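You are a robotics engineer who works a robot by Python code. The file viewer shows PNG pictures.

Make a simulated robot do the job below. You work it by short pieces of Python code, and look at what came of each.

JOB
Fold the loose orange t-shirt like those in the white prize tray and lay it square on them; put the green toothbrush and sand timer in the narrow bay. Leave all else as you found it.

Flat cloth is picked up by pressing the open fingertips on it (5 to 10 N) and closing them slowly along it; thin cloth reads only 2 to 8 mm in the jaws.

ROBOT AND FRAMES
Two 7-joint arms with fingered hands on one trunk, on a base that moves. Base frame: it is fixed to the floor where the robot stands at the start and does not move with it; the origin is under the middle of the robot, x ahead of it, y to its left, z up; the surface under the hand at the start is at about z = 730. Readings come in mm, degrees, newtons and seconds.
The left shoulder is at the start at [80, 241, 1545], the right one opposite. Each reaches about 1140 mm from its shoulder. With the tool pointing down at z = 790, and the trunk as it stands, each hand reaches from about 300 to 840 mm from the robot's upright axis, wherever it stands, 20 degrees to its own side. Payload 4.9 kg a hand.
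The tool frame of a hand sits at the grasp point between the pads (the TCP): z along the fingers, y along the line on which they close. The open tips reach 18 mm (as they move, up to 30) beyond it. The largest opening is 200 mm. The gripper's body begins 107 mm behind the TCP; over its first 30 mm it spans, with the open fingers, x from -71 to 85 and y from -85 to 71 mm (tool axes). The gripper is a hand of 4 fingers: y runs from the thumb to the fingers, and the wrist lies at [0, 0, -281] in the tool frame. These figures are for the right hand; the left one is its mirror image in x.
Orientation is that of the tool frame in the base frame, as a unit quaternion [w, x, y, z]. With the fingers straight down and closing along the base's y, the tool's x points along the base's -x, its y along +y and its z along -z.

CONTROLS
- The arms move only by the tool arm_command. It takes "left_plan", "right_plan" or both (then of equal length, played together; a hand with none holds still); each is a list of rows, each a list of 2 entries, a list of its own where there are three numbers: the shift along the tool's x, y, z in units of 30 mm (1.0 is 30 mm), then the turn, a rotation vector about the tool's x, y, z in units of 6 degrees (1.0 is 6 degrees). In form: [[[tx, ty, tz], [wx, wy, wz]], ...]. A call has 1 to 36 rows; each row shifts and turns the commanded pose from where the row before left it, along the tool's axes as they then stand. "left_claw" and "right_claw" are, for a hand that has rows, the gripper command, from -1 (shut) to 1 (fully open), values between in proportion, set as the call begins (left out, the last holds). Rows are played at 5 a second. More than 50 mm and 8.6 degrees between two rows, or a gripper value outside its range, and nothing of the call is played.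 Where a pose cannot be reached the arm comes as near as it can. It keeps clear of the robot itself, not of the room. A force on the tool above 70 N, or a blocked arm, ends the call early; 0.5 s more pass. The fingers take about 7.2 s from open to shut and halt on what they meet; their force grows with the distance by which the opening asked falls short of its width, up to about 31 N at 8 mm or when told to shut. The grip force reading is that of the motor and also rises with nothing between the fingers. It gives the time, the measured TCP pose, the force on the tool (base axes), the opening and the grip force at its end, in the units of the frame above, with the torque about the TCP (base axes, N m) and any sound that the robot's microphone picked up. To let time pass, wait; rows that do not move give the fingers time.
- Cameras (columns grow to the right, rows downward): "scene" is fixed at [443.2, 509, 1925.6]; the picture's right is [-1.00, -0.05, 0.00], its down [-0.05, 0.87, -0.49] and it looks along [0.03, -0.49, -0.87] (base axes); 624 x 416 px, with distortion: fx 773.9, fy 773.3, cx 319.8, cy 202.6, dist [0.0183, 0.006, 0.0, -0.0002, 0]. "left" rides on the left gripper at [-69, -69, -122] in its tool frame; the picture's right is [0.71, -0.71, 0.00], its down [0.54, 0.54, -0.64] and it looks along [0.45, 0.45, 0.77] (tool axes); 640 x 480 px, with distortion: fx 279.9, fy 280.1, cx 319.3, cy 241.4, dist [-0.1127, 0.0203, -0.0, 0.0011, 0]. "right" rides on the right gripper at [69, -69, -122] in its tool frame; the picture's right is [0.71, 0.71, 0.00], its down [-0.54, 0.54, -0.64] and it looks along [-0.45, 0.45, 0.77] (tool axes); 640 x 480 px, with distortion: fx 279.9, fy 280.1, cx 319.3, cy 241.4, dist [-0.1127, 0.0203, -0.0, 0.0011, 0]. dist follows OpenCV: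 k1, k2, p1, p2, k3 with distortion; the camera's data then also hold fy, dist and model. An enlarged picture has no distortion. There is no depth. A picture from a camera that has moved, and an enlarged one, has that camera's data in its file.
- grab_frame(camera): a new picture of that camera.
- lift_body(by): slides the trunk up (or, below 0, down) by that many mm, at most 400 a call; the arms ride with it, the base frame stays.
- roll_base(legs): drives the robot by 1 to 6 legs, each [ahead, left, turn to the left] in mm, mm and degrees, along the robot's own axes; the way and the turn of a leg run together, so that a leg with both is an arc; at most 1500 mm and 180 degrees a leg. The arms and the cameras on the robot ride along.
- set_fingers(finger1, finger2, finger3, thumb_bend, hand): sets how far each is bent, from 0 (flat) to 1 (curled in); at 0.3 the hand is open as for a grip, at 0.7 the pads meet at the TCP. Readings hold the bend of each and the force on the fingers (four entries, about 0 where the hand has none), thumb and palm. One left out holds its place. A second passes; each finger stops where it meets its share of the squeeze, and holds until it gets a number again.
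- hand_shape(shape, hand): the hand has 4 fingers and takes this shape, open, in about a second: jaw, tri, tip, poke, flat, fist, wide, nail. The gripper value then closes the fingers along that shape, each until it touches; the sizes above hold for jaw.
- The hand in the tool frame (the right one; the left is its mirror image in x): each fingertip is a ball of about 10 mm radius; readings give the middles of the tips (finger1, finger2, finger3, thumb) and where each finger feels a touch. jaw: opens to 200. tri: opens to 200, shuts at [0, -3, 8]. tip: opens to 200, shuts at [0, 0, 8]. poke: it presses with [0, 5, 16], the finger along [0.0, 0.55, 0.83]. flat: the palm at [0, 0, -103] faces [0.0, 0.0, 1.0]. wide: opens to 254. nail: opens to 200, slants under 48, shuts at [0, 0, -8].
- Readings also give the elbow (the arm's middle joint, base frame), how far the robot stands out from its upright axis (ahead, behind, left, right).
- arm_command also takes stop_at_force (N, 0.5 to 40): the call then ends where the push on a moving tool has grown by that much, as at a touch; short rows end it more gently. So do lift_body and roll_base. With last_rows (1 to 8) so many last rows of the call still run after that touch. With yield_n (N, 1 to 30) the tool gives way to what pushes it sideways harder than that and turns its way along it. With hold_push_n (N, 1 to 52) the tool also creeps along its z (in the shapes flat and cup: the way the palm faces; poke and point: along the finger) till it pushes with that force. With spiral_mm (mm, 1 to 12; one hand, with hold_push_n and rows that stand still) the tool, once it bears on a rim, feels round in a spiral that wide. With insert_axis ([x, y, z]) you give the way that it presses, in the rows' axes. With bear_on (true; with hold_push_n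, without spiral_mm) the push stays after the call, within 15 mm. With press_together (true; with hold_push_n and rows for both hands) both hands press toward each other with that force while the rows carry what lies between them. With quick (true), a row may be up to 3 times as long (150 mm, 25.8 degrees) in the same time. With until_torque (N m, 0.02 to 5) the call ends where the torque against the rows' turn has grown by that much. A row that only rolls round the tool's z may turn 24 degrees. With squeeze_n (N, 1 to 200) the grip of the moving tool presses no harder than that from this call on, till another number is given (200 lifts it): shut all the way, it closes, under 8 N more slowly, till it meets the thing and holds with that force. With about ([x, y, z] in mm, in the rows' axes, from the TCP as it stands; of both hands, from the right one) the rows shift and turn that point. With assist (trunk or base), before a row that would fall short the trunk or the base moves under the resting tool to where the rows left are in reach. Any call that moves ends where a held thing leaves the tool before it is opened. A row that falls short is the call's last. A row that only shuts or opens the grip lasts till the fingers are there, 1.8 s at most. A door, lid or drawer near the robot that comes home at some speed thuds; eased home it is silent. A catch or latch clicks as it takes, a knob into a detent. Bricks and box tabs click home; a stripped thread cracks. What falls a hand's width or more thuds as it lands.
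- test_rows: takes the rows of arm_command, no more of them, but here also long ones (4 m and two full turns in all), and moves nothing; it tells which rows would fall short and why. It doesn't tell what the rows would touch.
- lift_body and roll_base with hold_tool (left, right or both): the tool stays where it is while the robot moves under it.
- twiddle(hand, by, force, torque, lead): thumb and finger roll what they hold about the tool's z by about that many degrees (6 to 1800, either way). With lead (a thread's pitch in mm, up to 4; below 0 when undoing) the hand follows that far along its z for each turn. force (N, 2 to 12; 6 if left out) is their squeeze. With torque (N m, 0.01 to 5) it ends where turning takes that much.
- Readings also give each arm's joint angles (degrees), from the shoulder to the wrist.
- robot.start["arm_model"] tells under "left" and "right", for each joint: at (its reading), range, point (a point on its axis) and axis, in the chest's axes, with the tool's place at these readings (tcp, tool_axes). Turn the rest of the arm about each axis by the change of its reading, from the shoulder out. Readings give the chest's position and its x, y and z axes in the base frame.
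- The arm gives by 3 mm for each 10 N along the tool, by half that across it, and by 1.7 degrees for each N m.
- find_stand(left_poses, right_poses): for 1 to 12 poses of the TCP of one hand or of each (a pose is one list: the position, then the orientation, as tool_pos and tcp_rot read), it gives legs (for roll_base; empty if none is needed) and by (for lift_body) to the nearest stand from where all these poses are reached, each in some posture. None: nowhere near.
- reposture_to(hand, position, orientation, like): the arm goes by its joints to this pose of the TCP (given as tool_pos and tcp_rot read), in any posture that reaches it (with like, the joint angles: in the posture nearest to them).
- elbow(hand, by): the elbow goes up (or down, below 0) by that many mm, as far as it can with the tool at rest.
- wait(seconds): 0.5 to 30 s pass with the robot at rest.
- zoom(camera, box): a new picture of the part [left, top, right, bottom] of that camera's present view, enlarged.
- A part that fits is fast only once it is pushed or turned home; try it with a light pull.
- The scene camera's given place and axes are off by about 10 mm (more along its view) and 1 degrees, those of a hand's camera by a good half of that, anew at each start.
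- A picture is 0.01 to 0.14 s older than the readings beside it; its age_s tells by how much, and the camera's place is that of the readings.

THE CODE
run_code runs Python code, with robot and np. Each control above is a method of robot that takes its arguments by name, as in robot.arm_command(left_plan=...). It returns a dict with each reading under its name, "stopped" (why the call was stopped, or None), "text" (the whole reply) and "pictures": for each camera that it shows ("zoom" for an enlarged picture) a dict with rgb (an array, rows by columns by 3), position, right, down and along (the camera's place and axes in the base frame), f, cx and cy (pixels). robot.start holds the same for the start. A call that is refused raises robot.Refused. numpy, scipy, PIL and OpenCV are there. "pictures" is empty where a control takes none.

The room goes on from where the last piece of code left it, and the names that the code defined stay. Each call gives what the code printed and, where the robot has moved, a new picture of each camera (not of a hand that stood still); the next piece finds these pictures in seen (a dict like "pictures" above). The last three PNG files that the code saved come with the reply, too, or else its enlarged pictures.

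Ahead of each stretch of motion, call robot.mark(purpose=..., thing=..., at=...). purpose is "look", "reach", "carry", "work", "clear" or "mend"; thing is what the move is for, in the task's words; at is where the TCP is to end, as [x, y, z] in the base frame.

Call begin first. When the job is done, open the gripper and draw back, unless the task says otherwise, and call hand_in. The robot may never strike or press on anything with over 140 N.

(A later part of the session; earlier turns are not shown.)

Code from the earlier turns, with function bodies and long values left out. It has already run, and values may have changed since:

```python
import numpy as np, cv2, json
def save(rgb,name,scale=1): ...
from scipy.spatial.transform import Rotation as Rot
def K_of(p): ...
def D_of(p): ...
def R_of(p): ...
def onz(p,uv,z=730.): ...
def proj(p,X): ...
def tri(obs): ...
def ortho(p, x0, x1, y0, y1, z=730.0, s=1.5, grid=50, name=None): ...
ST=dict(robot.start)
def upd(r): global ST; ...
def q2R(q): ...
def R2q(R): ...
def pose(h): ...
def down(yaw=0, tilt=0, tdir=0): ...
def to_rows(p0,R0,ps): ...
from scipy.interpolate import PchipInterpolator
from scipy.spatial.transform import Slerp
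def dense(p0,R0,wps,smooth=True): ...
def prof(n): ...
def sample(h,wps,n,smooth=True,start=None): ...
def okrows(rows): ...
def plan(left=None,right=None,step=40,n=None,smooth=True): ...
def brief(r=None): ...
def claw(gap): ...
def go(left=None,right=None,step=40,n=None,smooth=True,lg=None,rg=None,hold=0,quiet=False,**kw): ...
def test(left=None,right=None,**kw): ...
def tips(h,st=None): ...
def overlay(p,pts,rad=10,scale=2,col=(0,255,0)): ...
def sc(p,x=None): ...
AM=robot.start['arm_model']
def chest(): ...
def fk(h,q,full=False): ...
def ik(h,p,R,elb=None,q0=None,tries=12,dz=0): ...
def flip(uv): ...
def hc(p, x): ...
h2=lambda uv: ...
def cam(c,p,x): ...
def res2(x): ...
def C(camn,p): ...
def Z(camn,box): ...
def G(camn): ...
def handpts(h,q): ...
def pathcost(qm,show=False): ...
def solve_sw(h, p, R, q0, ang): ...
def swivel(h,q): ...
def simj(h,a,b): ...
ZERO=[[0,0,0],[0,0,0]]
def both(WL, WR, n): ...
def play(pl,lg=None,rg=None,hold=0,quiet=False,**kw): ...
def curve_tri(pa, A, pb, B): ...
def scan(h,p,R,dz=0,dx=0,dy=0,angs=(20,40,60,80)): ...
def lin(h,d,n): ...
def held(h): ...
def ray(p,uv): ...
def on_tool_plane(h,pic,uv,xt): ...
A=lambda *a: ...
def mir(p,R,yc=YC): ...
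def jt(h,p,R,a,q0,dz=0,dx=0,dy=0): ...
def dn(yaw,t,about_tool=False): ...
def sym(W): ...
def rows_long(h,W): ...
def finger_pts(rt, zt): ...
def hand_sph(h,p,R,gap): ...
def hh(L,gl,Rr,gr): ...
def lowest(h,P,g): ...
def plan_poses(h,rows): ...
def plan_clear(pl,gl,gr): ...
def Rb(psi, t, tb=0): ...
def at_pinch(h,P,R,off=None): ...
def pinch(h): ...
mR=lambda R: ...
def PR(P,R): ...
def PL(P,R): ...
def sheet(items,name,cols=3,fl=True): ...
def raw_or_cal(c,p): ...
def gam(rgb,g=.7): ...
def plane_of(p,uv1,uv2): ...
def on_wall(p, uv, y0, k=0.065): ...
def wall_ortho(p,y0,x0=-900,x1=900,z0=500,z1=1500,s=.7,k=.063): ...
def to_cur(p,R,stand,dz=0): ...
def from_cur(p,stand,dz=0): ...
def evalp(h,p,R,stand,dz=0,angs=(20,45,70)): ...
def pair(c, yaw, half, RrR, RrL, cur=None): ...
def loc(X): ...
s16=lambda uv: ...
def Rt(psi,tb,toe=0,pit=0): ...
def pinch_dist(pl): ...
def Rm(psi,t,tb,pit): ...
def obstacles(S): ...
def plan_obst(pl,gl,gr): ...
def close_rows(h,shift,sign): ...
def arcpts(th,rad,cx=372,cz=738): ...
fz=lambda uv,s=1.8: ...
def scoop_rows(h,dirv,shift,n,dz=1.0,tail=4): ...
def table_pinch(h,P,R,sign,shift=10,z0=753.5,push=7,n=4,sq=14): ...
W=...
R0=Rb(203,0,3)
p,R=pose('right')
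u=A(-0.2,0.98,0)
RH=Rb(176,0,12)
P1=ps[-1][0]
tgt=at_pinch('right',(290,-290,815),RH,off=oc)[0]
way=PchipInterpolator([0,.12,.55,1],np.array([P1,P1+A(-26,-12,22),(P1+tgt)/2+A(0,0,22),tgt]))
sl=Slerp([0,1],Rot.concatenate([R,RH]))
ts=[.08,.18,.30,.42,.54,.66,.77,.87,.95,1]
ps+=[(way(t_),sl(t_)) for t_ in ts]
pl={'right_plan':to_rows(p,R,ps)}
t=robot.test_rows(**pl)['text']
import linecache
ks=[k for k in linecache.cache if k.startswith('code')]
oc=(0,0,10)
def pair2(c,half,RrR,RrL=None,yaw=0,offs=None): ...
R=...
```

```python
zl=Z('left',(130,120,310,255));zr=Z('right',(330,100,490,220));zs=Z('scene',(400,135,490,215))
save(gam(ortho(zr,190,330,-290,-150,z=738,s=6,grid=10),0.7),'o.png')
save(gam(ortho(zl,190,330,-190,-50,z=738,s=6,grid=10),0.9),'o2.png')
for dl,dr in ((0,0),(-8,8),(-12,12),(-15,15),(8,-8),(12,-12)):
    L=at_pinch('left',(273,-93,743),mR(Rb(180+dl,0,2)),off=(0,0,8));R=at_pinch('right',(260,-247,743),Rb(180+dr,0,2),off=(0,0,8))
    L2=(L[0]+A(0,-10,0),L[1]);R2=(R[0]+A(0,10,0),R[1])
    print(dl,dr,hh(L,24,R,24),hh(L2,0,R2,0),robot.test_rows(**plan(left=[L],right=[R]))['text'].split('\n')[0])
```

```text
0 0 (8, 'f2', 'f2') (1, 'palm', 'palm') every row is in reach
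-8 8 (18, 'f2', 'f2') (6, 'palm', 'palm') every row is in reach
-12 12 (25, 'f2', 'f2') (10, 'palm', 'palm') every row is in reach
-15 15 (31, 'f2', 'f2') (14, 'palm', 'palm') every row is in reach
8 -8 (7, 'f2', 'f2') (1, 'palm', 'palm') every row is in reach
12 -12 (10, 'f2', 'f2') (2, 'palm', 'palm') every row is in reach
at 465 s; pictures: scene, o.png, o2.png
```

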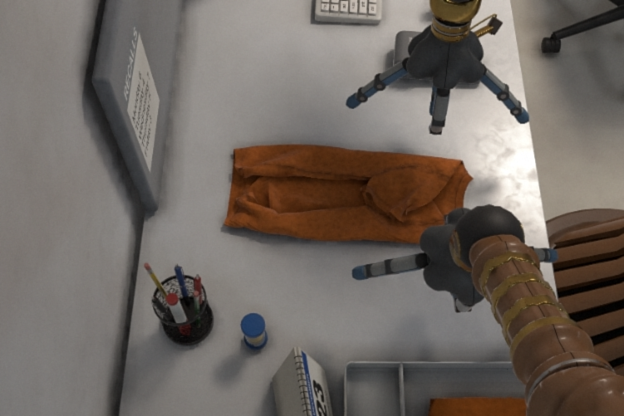

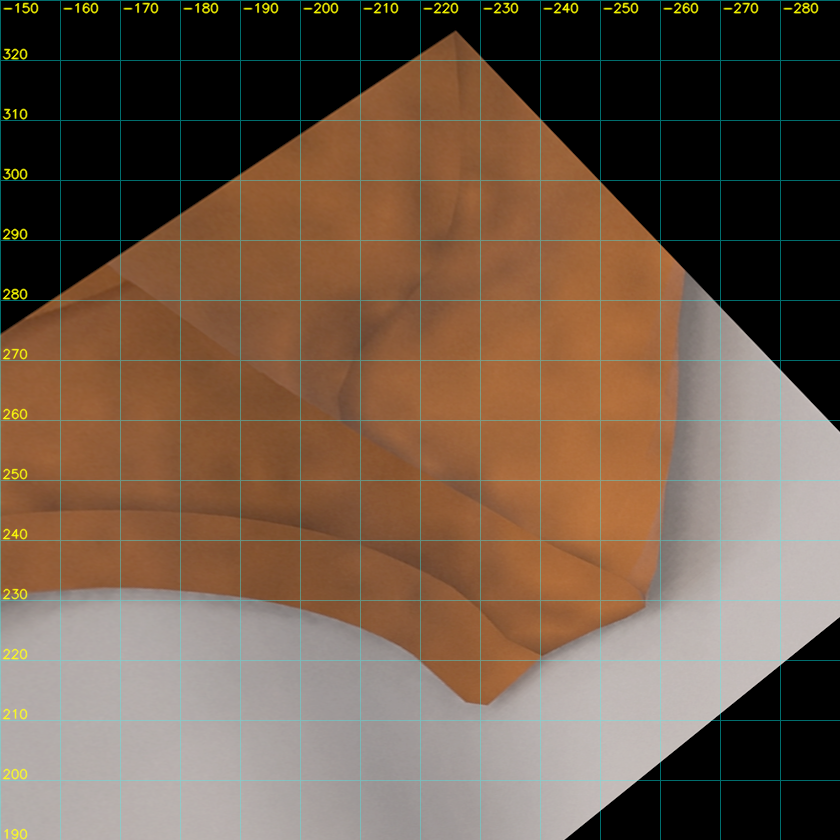

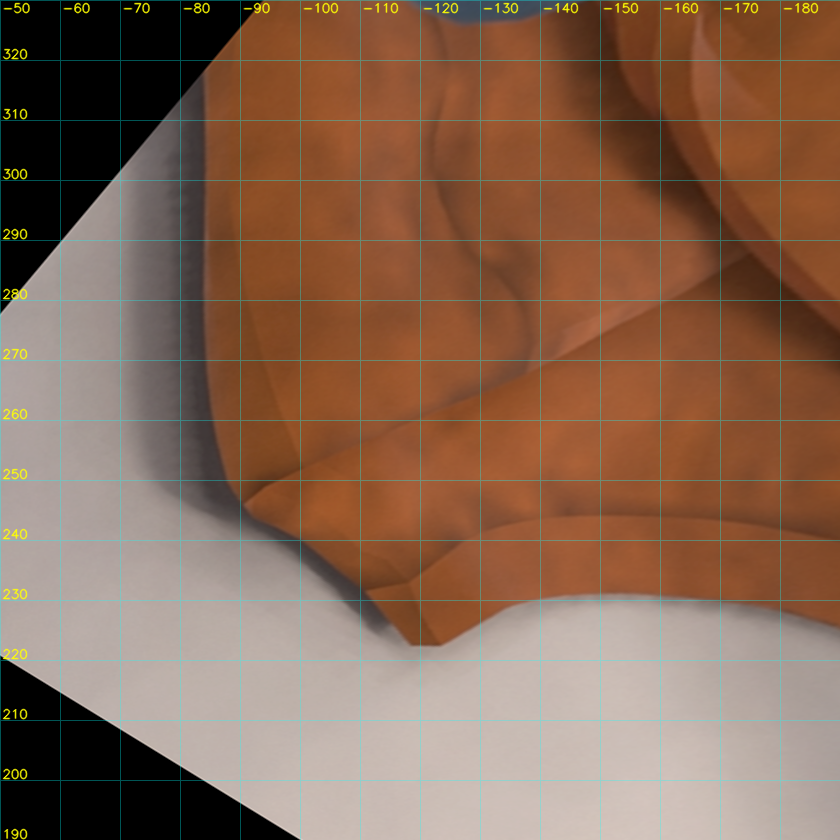

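```python
oc=(0,0,8)
RLp=mR(Rb(167,0,3));RRp=Rb(193,0,3)
WL=[at_pinch('left',(270,-72,795),mR(Rb(169,0,9)),off=oc),at_pinch('left',(270,-92,768),RLp,off=oc),at_pinch('left',(270,-92.5,745),RLp,off=oc)]
WR=[at_pinch('right',(268,-264,790),Rb(188,0,7),off=oc),at_pinch('right',(260,-254,768),RRp,off=oc),at_pinch('right',(260,-253.5,745),RRp,off=oc)]
pl,d=both(WL,WR,8)
print(min(plan_clear(pl,25,24)),plan_obst(pl,25,24))
t=robot.test_rows(**pl)['text'];print(t)
if t.startswith('every row'):
    robot.mark(purpose='reach',thing='shoulder corners of the orange t-shirt',at=[265,-173,750])
    play(pl,quiet=True)
    r=upd(robot.arm_command(left_plan=[ZERO]*5,right_plan=[ZERO]*5,hold_push_n=7));brief(r)
    print(tips('left')[[1,3]].round(1),tips('right')[[1,3]].round(1))
    zl=Z('left',(170,90,470,315));save(gam(np.rot90(zl['rgb'],2),0.9),'zl.png',1.4)
    zr=Z('right',(170,90,470,315));save(gam(np.rot90(zr['rgb'],2),0.7),'zr.png',1.4)
```

```text
(31, 'f2', 'f2') {'left': {'table': 2}, 'right': {'table': 2}}
every row is in reach
left fingertips at the last pose, as now bent (base frame): [[128.0, -123.0, 767.0], [275.0, -113.0, 746.0], [410.0, -58.0, 762.0], [265.0, -70.0, 744.0]]
right fingertips at the last pose, as now bent (base frame): [[118.0, -286.0, 765.0], [256.0, -232.0, 746.0], [403.0, -222.0, 767.0], [265.0, -273.0, 743.0]]
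left p [269.8 -92.  749.9] z [ 0.01 -0.06 -1.  ] y [ 0.22 -0.97  0.06] F [-0.1, 0.1, 7.7] gap 25.0 grip 0.1 J [30.0, 69.0, -130.8, 104.4, 53.9, -56.8, 15.1] elb [242.0, 270.0, 1260.0]
right p [ 259.8 -253.3  750.9] z [-0.    0.05 -1.  ] y [-0.22  0.97  0.05] F [-2.0, -1.7, 6.5] gap 19.8 grip 0.1 J [34.5, 72.1, -134.9, 107.5, 53.6, -53.7, -11.0] elb [234.0, -601.0, 1280.0]
t 469.2 stopped None chest [-201.0, -148.6, 1445.3]
  > left joints allow a turn about the tool's z of: [200.0, -210.0]
  > right joints allow a turn about the tool's z of: [240.0, -170.0]
[[ 274.9 -112.9  743. ]
 [ 264.5  -71.1  740. ]] [[ 255.5 -233.3  743.9]
 [ 264.2 -272.2  741.3]]
at 469 s; pictures: scene, right, left, zl.png, zr.png
```

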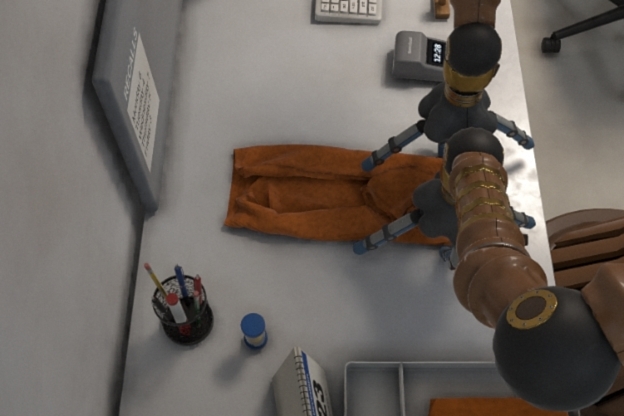

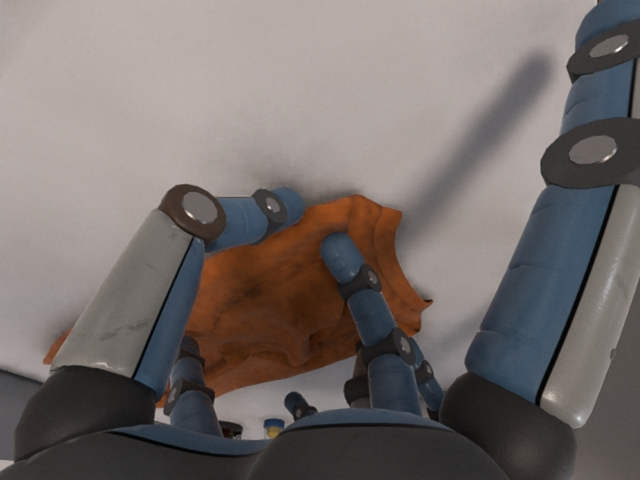

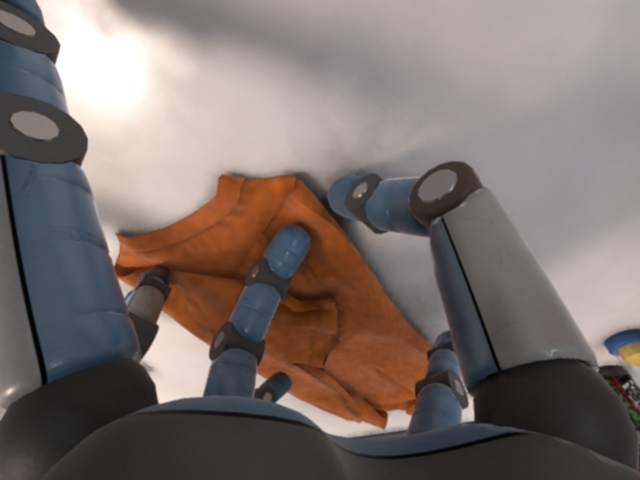

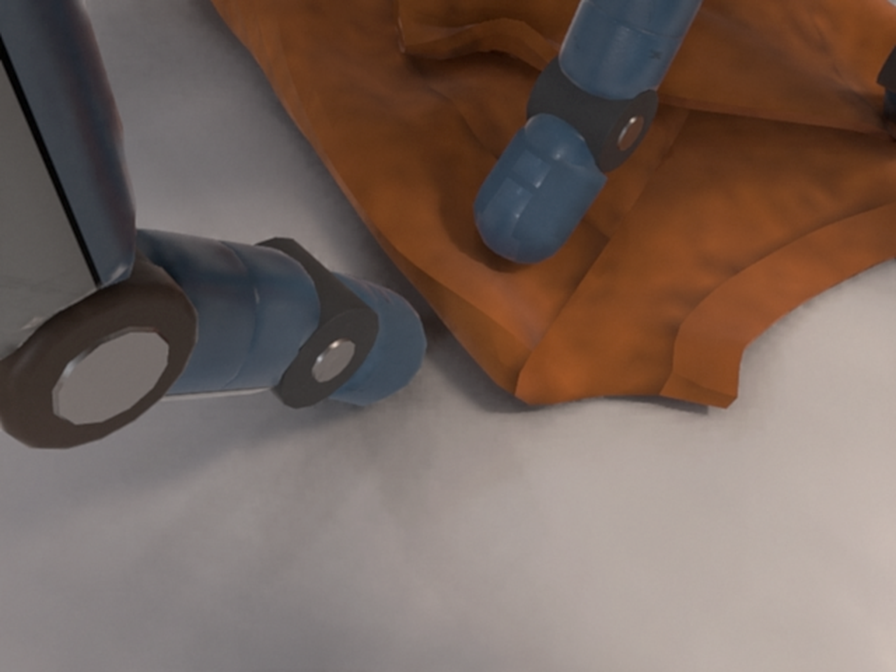

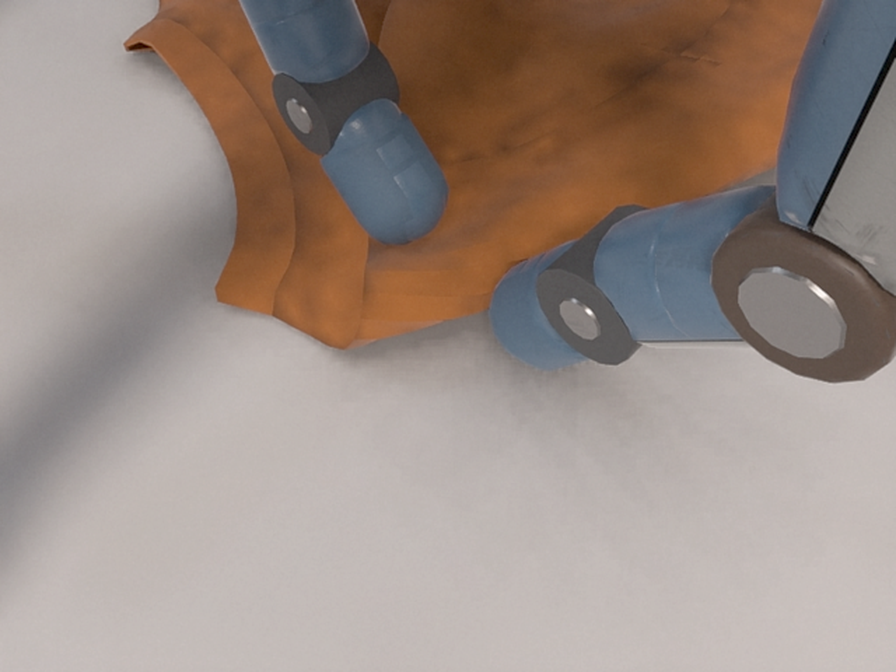

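```python
def close_rows2(h,shift,sign,n=4,tail=5):
    p,R=pose(h);inw=sign*R.apply([0,1,0]);inw[2]=0;inw/=np.linalg.norm(inw)
    return to_rows(p,R,[(p+inw*shift/n*(i+1),R) for i in range(n)])+[ZERO]*tail
r=upd(robot.arm_command(left_plan=close_rows2('left',7,+1),right_plan=close_rows2('right',6,+1),left_claw=-1,right_claw=-1,hold_push_n=7,squeeze_n=14));brief(r)
print(held('left'),held('right'),pinch('left').round(1),pinch('right').round(1))
zl=Z('left',(170,90,470,315));save(gam(np.rot90(zl['rgb'],2),0.9),'zl.png',1.4)
zr=Z('right',(170,90,470,315));save(gam(np.rot90(zr['rgb'],2),0.7),'zr.png',1.4)
```

```text
left p [272.1 -98.8 750.7] z [ 0.01 -0.06 -1.  ] y [ 0.22 -0.97  0.06] F [-1.4, 0.0, 6.4] gap 0.0 grip 14.1 J [29.3, 68.7, -130.2, 103.9, 54.3, -57.0, 15.0] elb [244.0, 265.0, 1258.0]
right p [ 258.5 -247.3  749.7] z [-0.    0.05 -1.  ] y [-0.22  0.97  0.05] F [0.7, 0.3, 5.6] gap 3.5 grip 14.2 J [34.0, 71.6, -134.6, 107.4, 53.3, -54.2, -10.3] elb [235.0, -596.0, 1276.0]
t 471.5 stopped None chest [-200.6, -148.6, 1445.2]
  > left joints allow a turn about the tool's z of: [200.0, -210.0]
  > right joints allow a turn about the tool's z of: [240.0, -170.0]
(17.0, [0.0, 11.0, 8.0], [-0.0, -6.0, 9.0], 14.1) (19.0, [-0.0, 14.0, 6.0], [0.0, -5.0, 9.0], 14.2) [ 272.5 -101.4  742.4] [ 257.5 -242.5  742.8]
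at 472 s; pictures: scene, right, left, zl.png, zr.png
```

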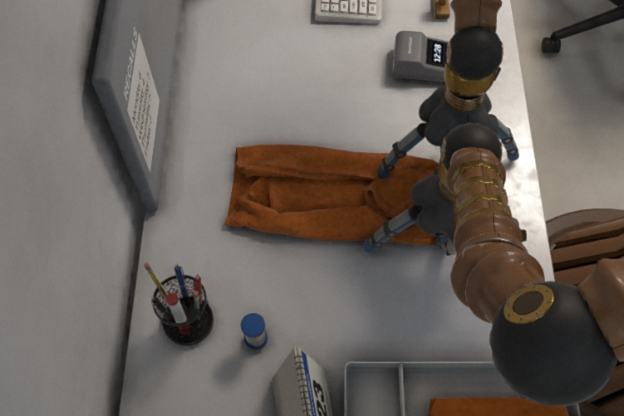

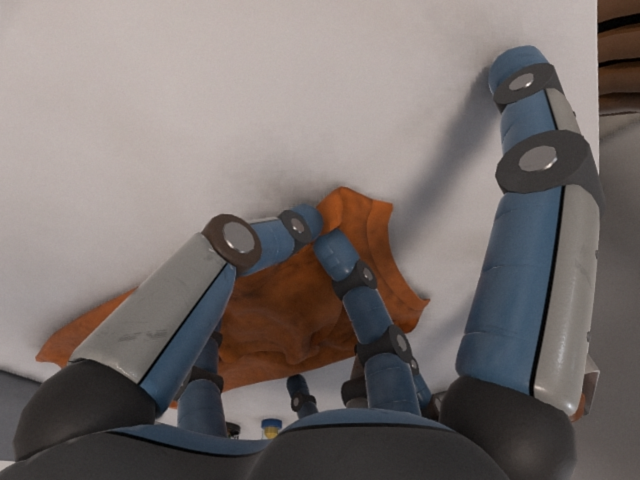

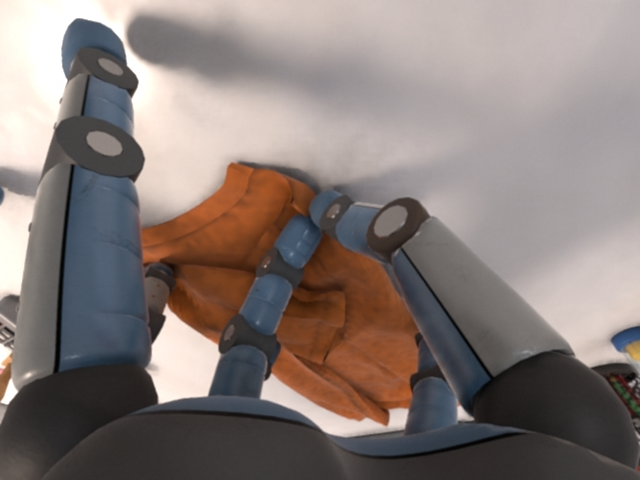

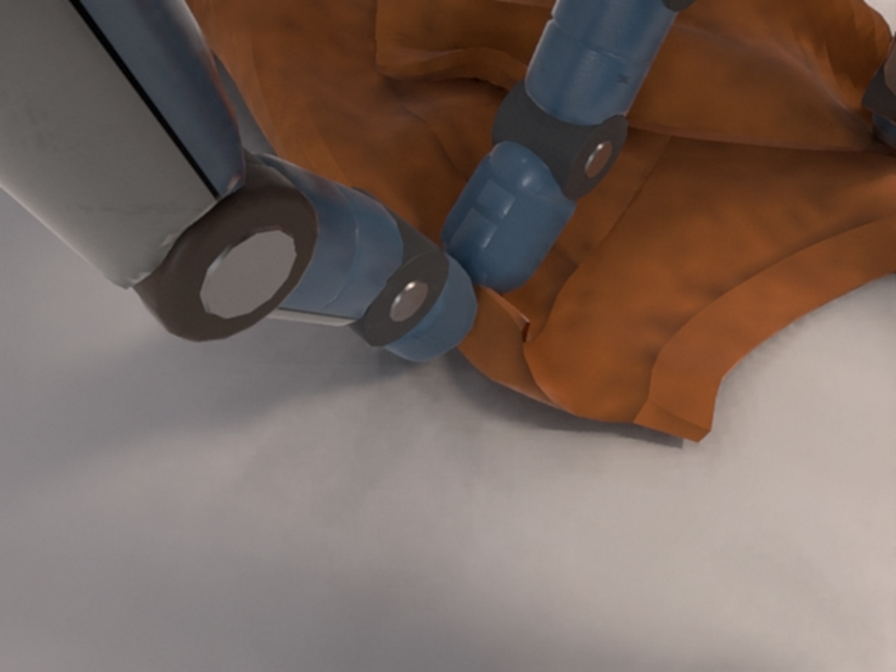

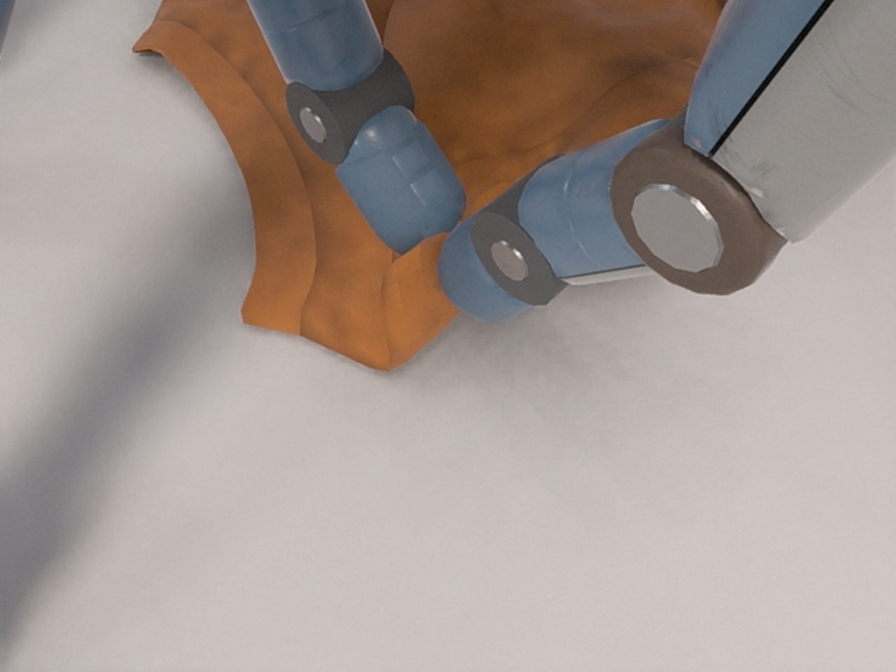

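```python
cL,cR=pinch('left'),pinch('right')
W1=[at_pinch('left',(262,-101.5,760),mR(Rb(170,0,12))),at_pinch('right',(252,-242,760),Rb(188,0,12))]
S1=[W1,pair2((241,-171.5,780),70,Rt(176,28)),pair2((234,-172,805),70,Rt(163,44)),pair2((254,-172,850),70,Rt(140,56)),pair2((297,-173,888),70,Rt(116,63)),pair2((360,-174,905),70,Rt(95,66))]
S2=[pair2((420,-175,902),70,Rt(76,65)),pair2((470,-176,886),70,Rt(57,60)),pair2((522,-176,847),70,Rt(35,52)),pair2((552,-176,806),70,Rt(18,42)),pair2((564,-176,780),70,Rt(10,34))]
pl,d=both([w[0] for w in S1],[w[1] for w in S1],20)
print(len(pl['left_plan']),[c[0] for c in plan_clear(pl,0,4)],plan_obst(pl,0,4),pinch_dist(pl))
print(robot.test_rows(**pl)['text'])
plA,d=both([w[0] for w in S1+S2],[w[1] for w in S1+S2],34)
print(len(plA['left_plan']),[c[0] for c in plan_clear(plA,0,4)],plan_obst(plA,0,4))
print(robot.test_rows(**{k:v[:36] for k,v in plA.items()})['text'])
cur=tuple(ST['robot x, y, heading'])
for w in S1+S2: print(evalp('left',*w[0],cur,0,(60,85,110)))
```

```text
20 [33, 38, 46, 57, 69, 83, 94, 83, 72, 61, 52, 45, 39, 35, 32, 31, 29, 29, 30, 31] {'left': {'table': 5}, 'right': {'term': 71, 'table': 3}} [142, 141, 141, 140, 140, 140, 140, 140, 140, 140, 140, 140, 140, 140, 140, 140, 140, 140, 140, 140]
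every row is in reach
left fingertips at the last pose, as now bent (base frame): [[348.0, -149.0, 1016.0], [369.0, -103.0, 902.0], [368.0, -50.0, 793.0], [351.0, -104.0, 901.0]]
right fingertips at the last pose, as now bent (base frame): [[345.0, -198.0, 1010.0], [369.0, -244.0, 904.0], [366.0, -292.0, 796.0], [350.0, -243.0, 902.0]]
34 [33, 38, 46, 56, 69, 83, 95, 84, 73, 62, 53, 45, 39, 35, 32, 31, 29, 29, 30, 29, 28, 28, 26, 24, 25, 27, 30, 35, 42, 50, 61, 71, 80, 80] {'left': {'timer': 75, 'pens': 56, 'back': 60, 'table': 5}, 'right': {'term': 71, 'back': 57, 'table': 3}}
every row is in reach
left fingertips at the last pose, as now bent (base frame): [[685.0, -120.0, 794.0], [565.0, -97.0, 772.0], [444.0, -87.0, 770.0], [562.0, -112.0, 781.0]]
right fingertips at the last pose, as now bent (base frame): [[678.0, -226.0, 795.0], [566.0, -254.0, 775.0], [448.0, -259.0, 771.0], [562.0, -237.0, 784.0]]
[(60, 29, 3, [68, 321, 1111]), (85, 21, 3, [169, 331, 1206]), (110, 10, 3, [255, 282, 1304])]
[(60, 23, 3, [-3, 363, 1109]), (85, 17, 3, [104, 391, 1201]), (110, 7, 3, [205, 356, 1296])]
[(60, 20, 3, [-61, 377, 1104]), (85, 15, 3, [41, 422, 1190]), (110, 6, 3, [150, 406, 1280])]
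[(60, 20, 1, [-73, 378, 1103]), (85, 17, 3, [21, 432, 1190]), (110, 7, 3, [125, 426, 1281])]
[(60, 25, 1, [-46, 375, 1105]), (85, 22, 3, [38, 428, 1196]), (110, -3, 5, [133, 424, 1289])]
[(60, 35, 1, [6, 361, 1111]), (85, 28, 3, [77, 409, 1200]), (110, -9, 5, [159, 404, 1293])]
[(60, 46, 1, [58, 340, 1119]), (85, 27, 5, [119, 381, 1204]), (110, -9, 5, [187, 375, 1292])]
[(60, 55, 6, [104, 316, 1131]), (85, 31, 5, [156, 351, 1210]), (110, -3, 5, [214, 342, 1292])]
[(60, 53, 6, [153, 273, 1144]), (85, 37, 5, [195, 300, 1211]), (110, 5, 5, [241, 291, 1281])]
[(60, 53, 6, [186, 232, 1155]), (85, 45, 3, [222, 253, 1212]), (110, 17, 5, [259, 243, 1272])]
[(60, 49, 4, [202, 203, 1160]), (85, 46, 3, [235, 220, 1213]), (110, 25, 3, [268, 210, 1267])]
at 472 s; pictures: scene
```

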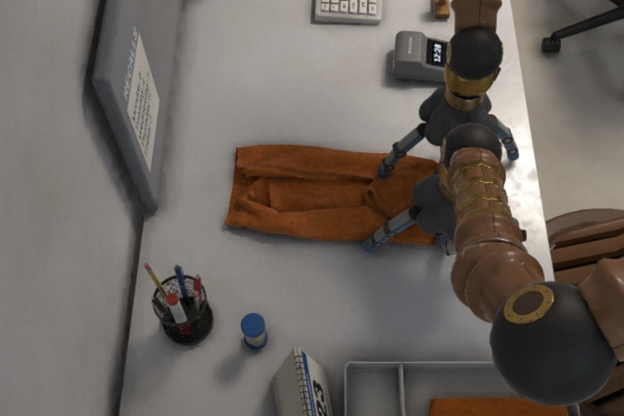

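```python
S1=[W1,pair2((239,-171.5,782),70,Rt(178,20),Rt(174,15)),pair2((234,-172,808),70,Rt(172,28),Rt(171,18)),pair2((256,-172,850),70,Rt(160,42),Rt(160,28)),
    pair2((300,-173,886),70,Rt(140,56),Rt(140,47)),pair2((352,-174,903),70,Rt(112,65),Rt(112,61))]
S2=[pair2((407,-175,904),70,Rt(84,66)),pair2((464,-176,888),70,Rt(58,60)),pair2((522,-176,847),70,Rt(35,52)),pair2((552,-176,806),70,Rt(18,42)),pair2((564,-176,780),70,Rt(10,34))]
for w in S1+S2: print(evalp('left',*w[0],cur,0,(75,90,105)))
pl,d=both([w[0] for w in S1],[w[1] for w in S1],19)
print(len(pl['left_plan']),[c[0] for c in plan_clear(pl,0,4)],plan_obst(pl,0,4),pinch_dist(pl))
print(robot.test_rows(**pl)['text'])
```

```text
[(75, 25, 3, [130, 334, 1166]), (90, 19, 3, [188, 325, 1226]), (105, 13, 3, [240, 296, 1285])]
[(75, 23, 3, [115, 355, 1173]), (90, 18, 3, [177, 347, 1234]), (105, 12, 3, [232, 318, 1295])]
[(75, 23, 3, [105, 371, 1180]), (90, 18, 3, [168, 366, 1244]), (105, 12, 3, [224, 337, 1308])]
[(75, 25, 3, [76, 400, 1189]), (90, 20, 3, [137, 403, 1256]), (105, 14, 3, [194, 383, 1323])]
[(75, 28, 3, [38, 417, 1182]), (90, 22, 3, [93, 430, 1247]), (105, 16, 3, [149, 421, 1311])]
[(75, 32, 3, [47, 402, 1170]), (90, 25, 3, [95, 418, 1229]), (105, 9, 5, [145, 414, 1288])]
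[(75, 38, 3, [82, 376, 1166]), (90, 20, 5, [123, 390, 1220]), (105, -2, 5, [166, 386, 1274])]
[(75, 43, 5, [129, 346, 1177]), (90, 25, 5, [164, 357, 1228]), (105, 4, 5, [200, 352, 1278])]
[(75, 48, 5, [178, 294, 1183]), (90, 31, 5, [205, 301, 1225]), (105, 12, 5, [232, 296, 1268])]
[(75, 53, 4, [207, 248, 1188]), (90, 41, 3, [229, 253, 1224]), (105, 24, 5, [252, 247, 1260])]
[(75, 49, 4, [222, 217, 1191]), (90, 42, 3, [242, 221, 1224]), (105, 30, 3, [262, 214, 1256])]
19 [34, 38, 42, 46, 53, 62, 73, 73, 63, 54, 46, 40, 36, 31, 28, 26, 26, 27, 28] {'left': {'table': 4}, 'right': {'table': 3}} [142, 141, 141, 140, 140, 140, 140, 140, 140, 140, 140, 140, 140, 140, 140, 140, 140, 140, 140]
every row is in reach
left fingertips at the last pose, as now bent (base frame): [[304.0, -154.0, 1002.0], [360.0, -104.0, 903.0], [395.0, -44.0, 803.0], [344.0, -102.0, 897.0]]
right fingertips at the last pose, as now bent (base frame): [[303.0, -201.0, 998.0], [361.0, -243.0, 905.0], [392.0, -291.0, 802.0], [343.0, -245.0, 897.0]]
at 472 s; pictures: scene
```

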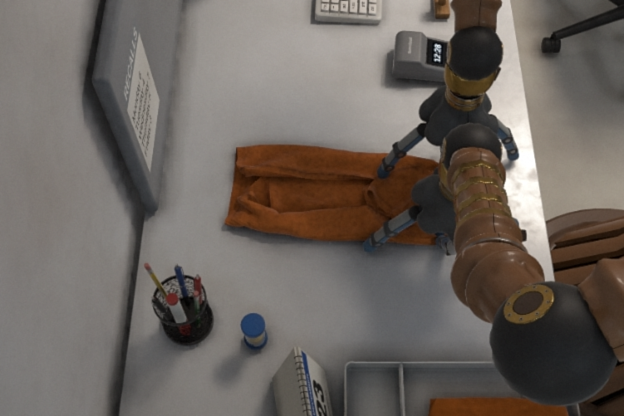

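```python
robot.mark(purpose='work',thing='collar half of the orange t-shirt',at=[564,-176,785])
pl,d=both([w[0] for w in S1[:3]],[w[1] for w in S1[:3]],7)
play(pl);print(held('left'),held('right'),pinch('left').round(),pinch('right').round())
s=Z('scene',(220,90,520,290));rr=G('right');l=G('left')
save(gam(ortho(s,170,670,-400,40,z=742,s=2,grid=50),0.7),'o.png')
save(gam(np.rot90(rr['rgb'],2),0.7),'r.png',1.6);save(gam(np.rot90(l['rgb'],2),0.9),'l.png',1.6)
```

```text
left p [233.5 -96.9 812.9] z [-0.01 -0.3  -0.95] y [ 0.16 -0.94  0.3 ] F [1.0, -0.2, 0.0] gap 0.0 grip 14.0 J [41.9, 72.5, -132.2, 117.1, 51.3, -46.7, 10.3] elb [205.0, 350.0, 1284.0]
right p [ 232.7 -249.4  809.1] z [ 0.    0.47 -0.88] y [0.13 0.87 0.47] F [0.7, -0.7, 0.2] gap 3.5 grip 14.2 J [57.0, 71.3, -135.6, 116.5, 57.3, -35.1, -10.1] elb [124.0, -720.0, 1274.0]
t 474.2 stopped None chest [-200.6, -148.9, 1445.1]
  > left joints allow a turn about the tool's z of: [210.0, -220.0]
  > right joints allow a turn about the tool's z of: [220.0, -190.0]
(17.0, [0.0, 11.0, 8.0], [-0.0, -6.0, 9.0], 14.0) (19.0, [-0.0, 14.0, 6.0], [0.0, -5.0, 9.0], 14.2) [ 234. -101.  805.] [ 233. -242.  805.]
at 475 s; pictures: scene, right, left, o.png, r.png, l.png
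```

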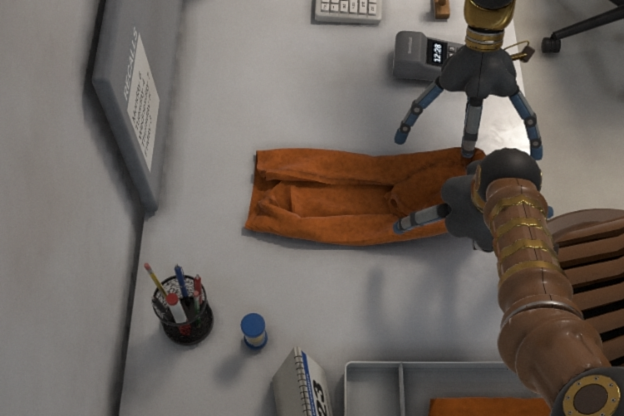

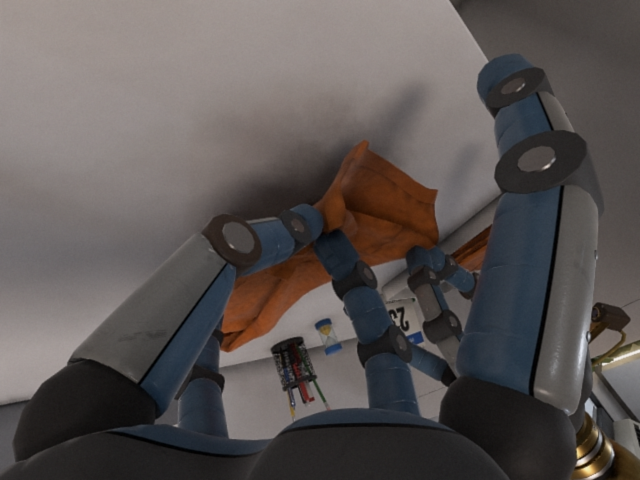

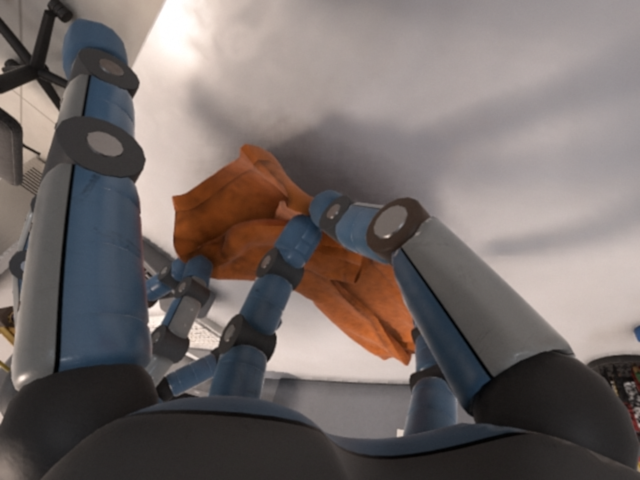

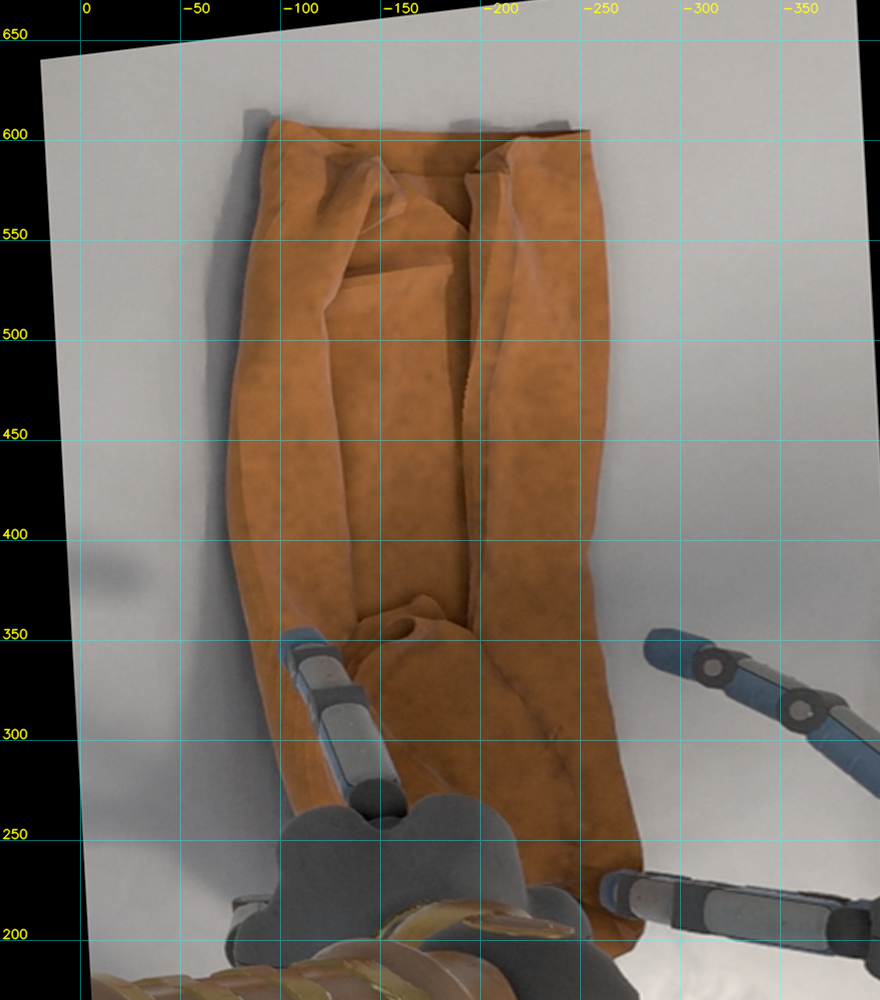

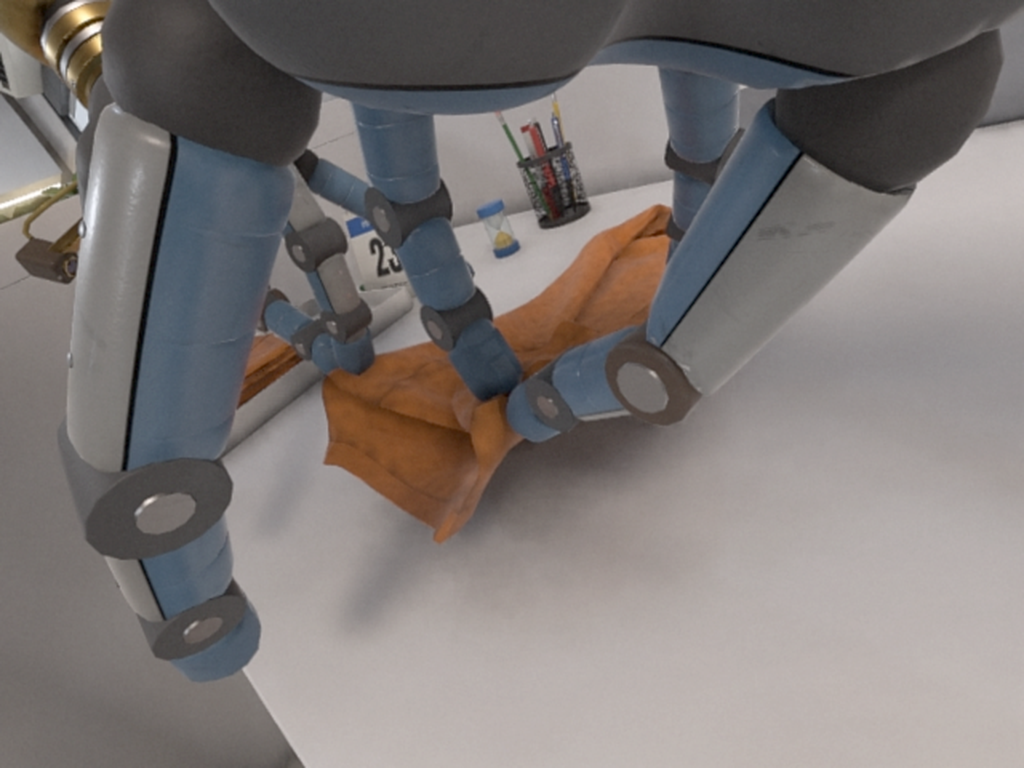

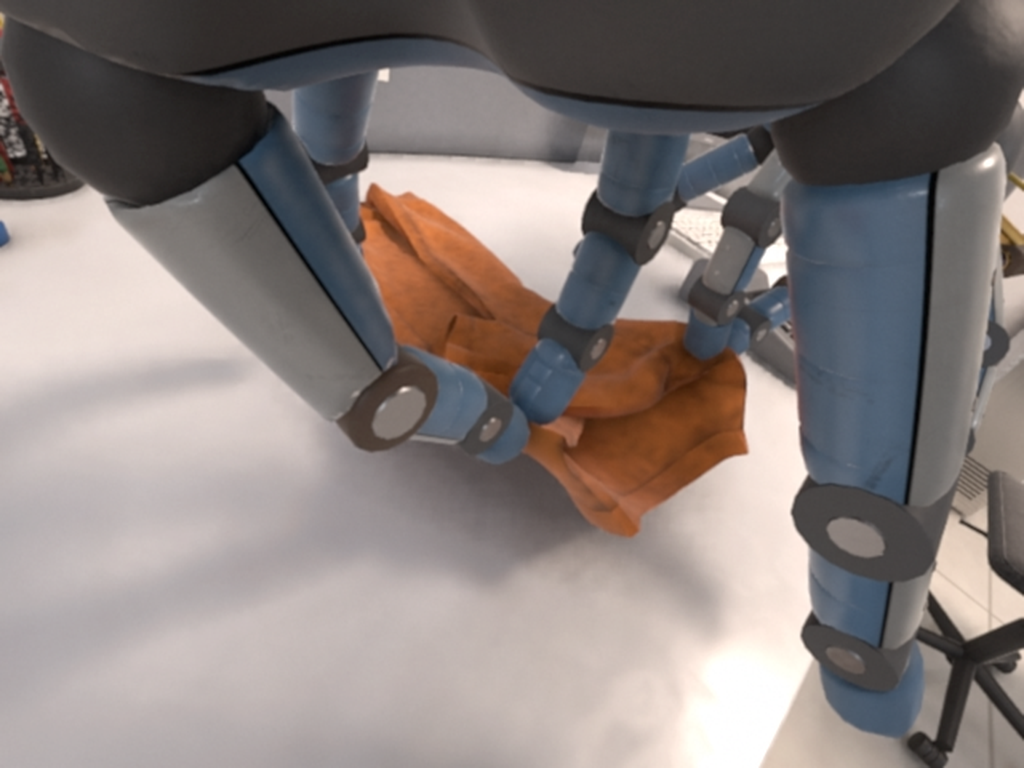

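```python
Sx=[pair2((254,-171,850),70,Rt(160,42),Rt(160,28)),pair2((298,-171,886),70,Rt(140,56),Rt(140,47)),pair2((352,-171,903),70,Rt(112,65),Rt(112,61)),pair2((407,-171,906),70,Rt(84,66))]
pl,d=both([w[0] for w in Sx],[w[1] for w in Sx],18)
print(len(pl['left_plan']),min(plan_clear(pl,0,4)),plan_obst(pl,0,4))
t=robot.test_rows(**pl)['text'];print(t.split('\n')[0])
if t.startswith('every row'):
    play(pl);print(held('left'),held('right'),pinch('left').round(),pinch('right').round())
    s=Z('scene',(220,90,520,290));rr=G('right');l=G('left')
    save(gam(ortho(s,170,670,-400,40,z=742,s=2,grid=50),0.7),'o.png')
    save(gam(np.rot90(rr['rgb'],2),0.7),'r.png',1.6);save(gam(np.rot90(l['rgb'],2),0.9),'l.png',1.6)
```

```text
18 (26, 's-', 's+') {'left': {'table': 61}, 'right': {'table': 57}}
every row is in reach
left p [404.3 -92.3 910. ] z [ 0.01 -0.92 -0.4 ] y [ 0.99  0.05 -0.09] F [-1.4, 0.8, 1.7] gap 0.0 grip 13.9 J [59.0, 58.5, -114.2, 88.0, 134.6, -43.3, -1.4] elb [98.0, 393.0, 1198.0]
right p [ 403.6 -247.3  908.3] z [ 0.    0.91 -0.41] y [ 0.99 -0.05 -0.1 ] F [0.5, -1.4, -3.0] gap 3.5 grip 14.0 J [61.7, 60.6, -115.5, 86.8, 137.8, -46.4, -4.7] elb [88.0, -706.0, 1211.0]
t 481.3 stopped None chest [-200.4, -148.5, 1445.8]
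  > left joints allow a turn about the tool's z of: [180.0, -190.0]
  > right joints allow a turn about the tool's z of: [190.0, -180.0]
(16.8, [0.0, 11.0, 8.0], [0.0, -6.0, 9.0], 13.9) (19.0, [-0.0, 14.0, 6.0], [0.0, -5.0, 9.0], 14.0) [ 407. -100.  907.] [ 408. -241.  905.]
at 482 s; pictures: scene, right, left, o.png, r.png, l.png
```

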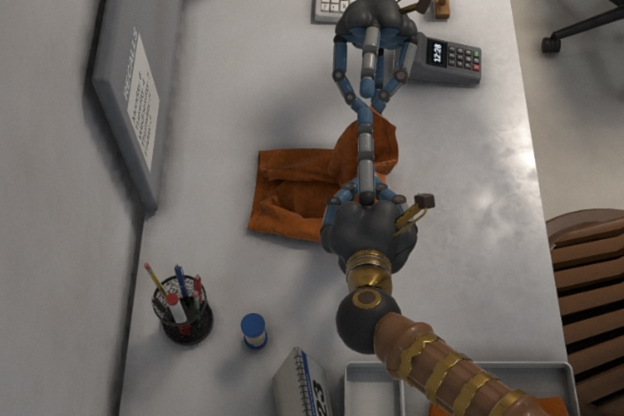

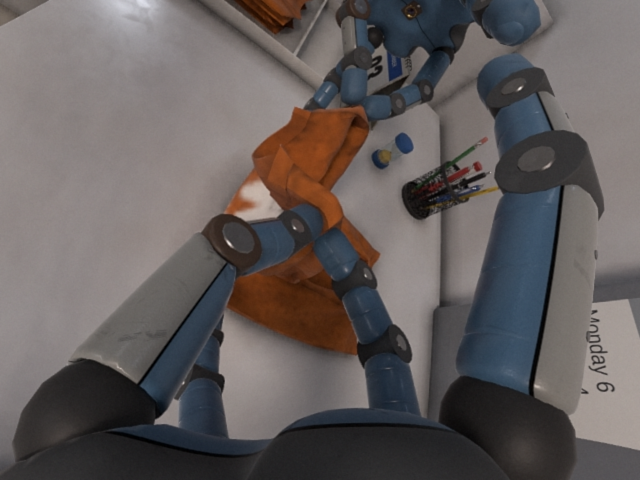

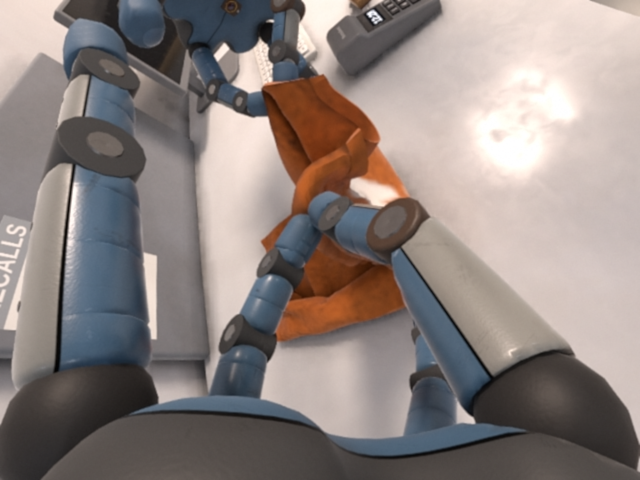

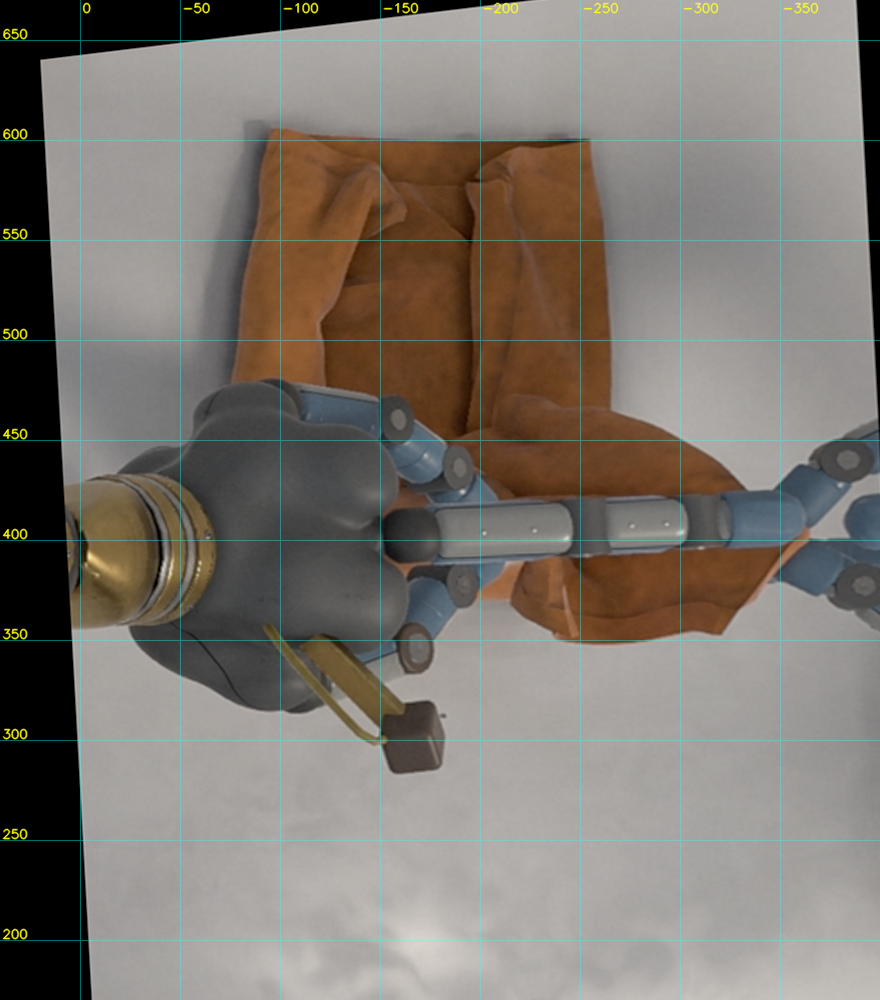

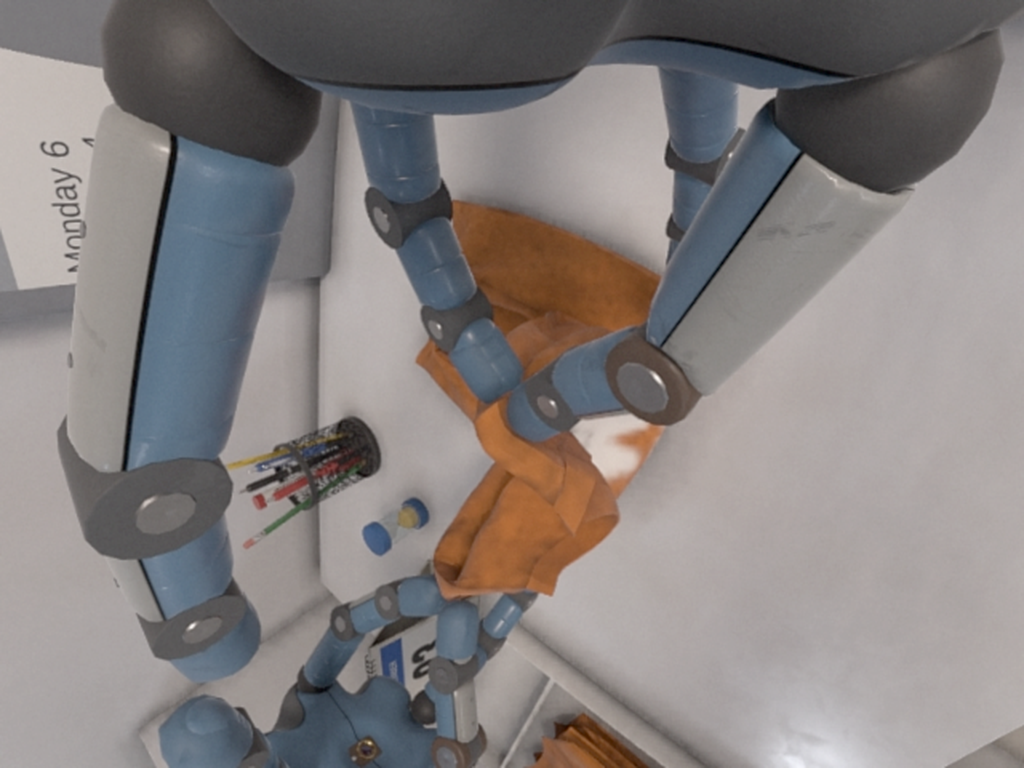

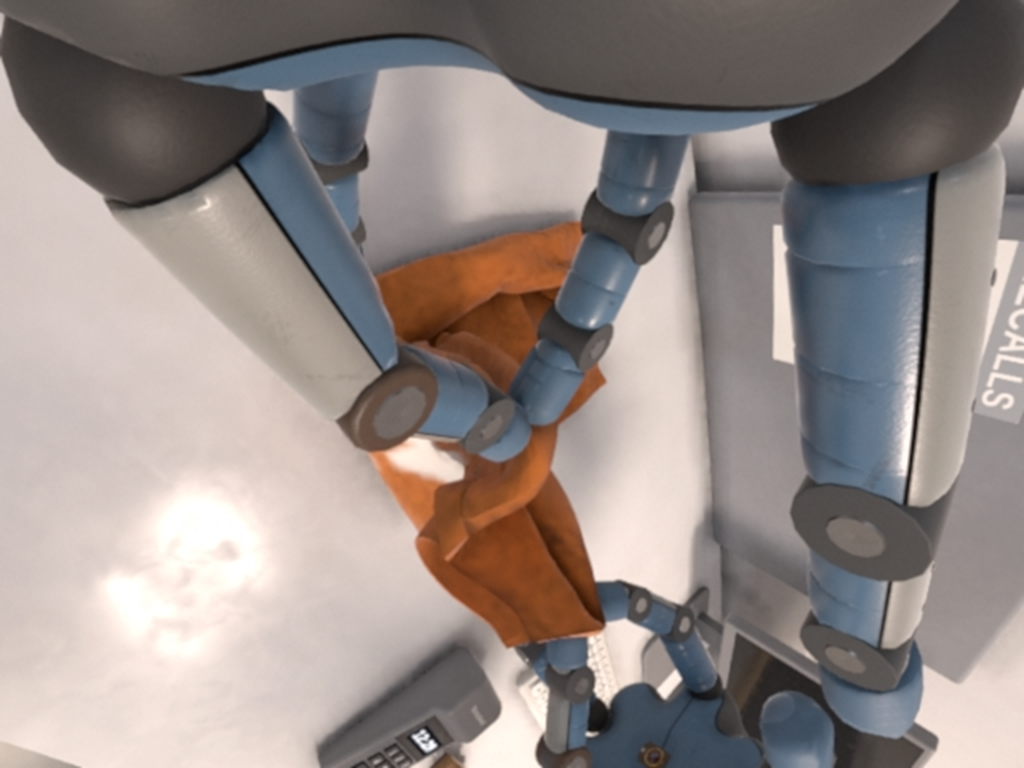

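```python
zs=Z('scene',(270,100,420,250));save(gam(zs['rgb'],0.6),'zs.png',1.6)
zr=Z('right',(200,170,420,370));save(gam(np.rot90(zr['rgb'],2),0.6),'zr.png',1.5)
zl=Z('left',(220,160,440,360));save(gam(np.rot90(zl['rgb'],2),0.8),'zl.png',1.5)
```

```text
at 483 s; pictures: zs.png, zr.png, zl.png
```

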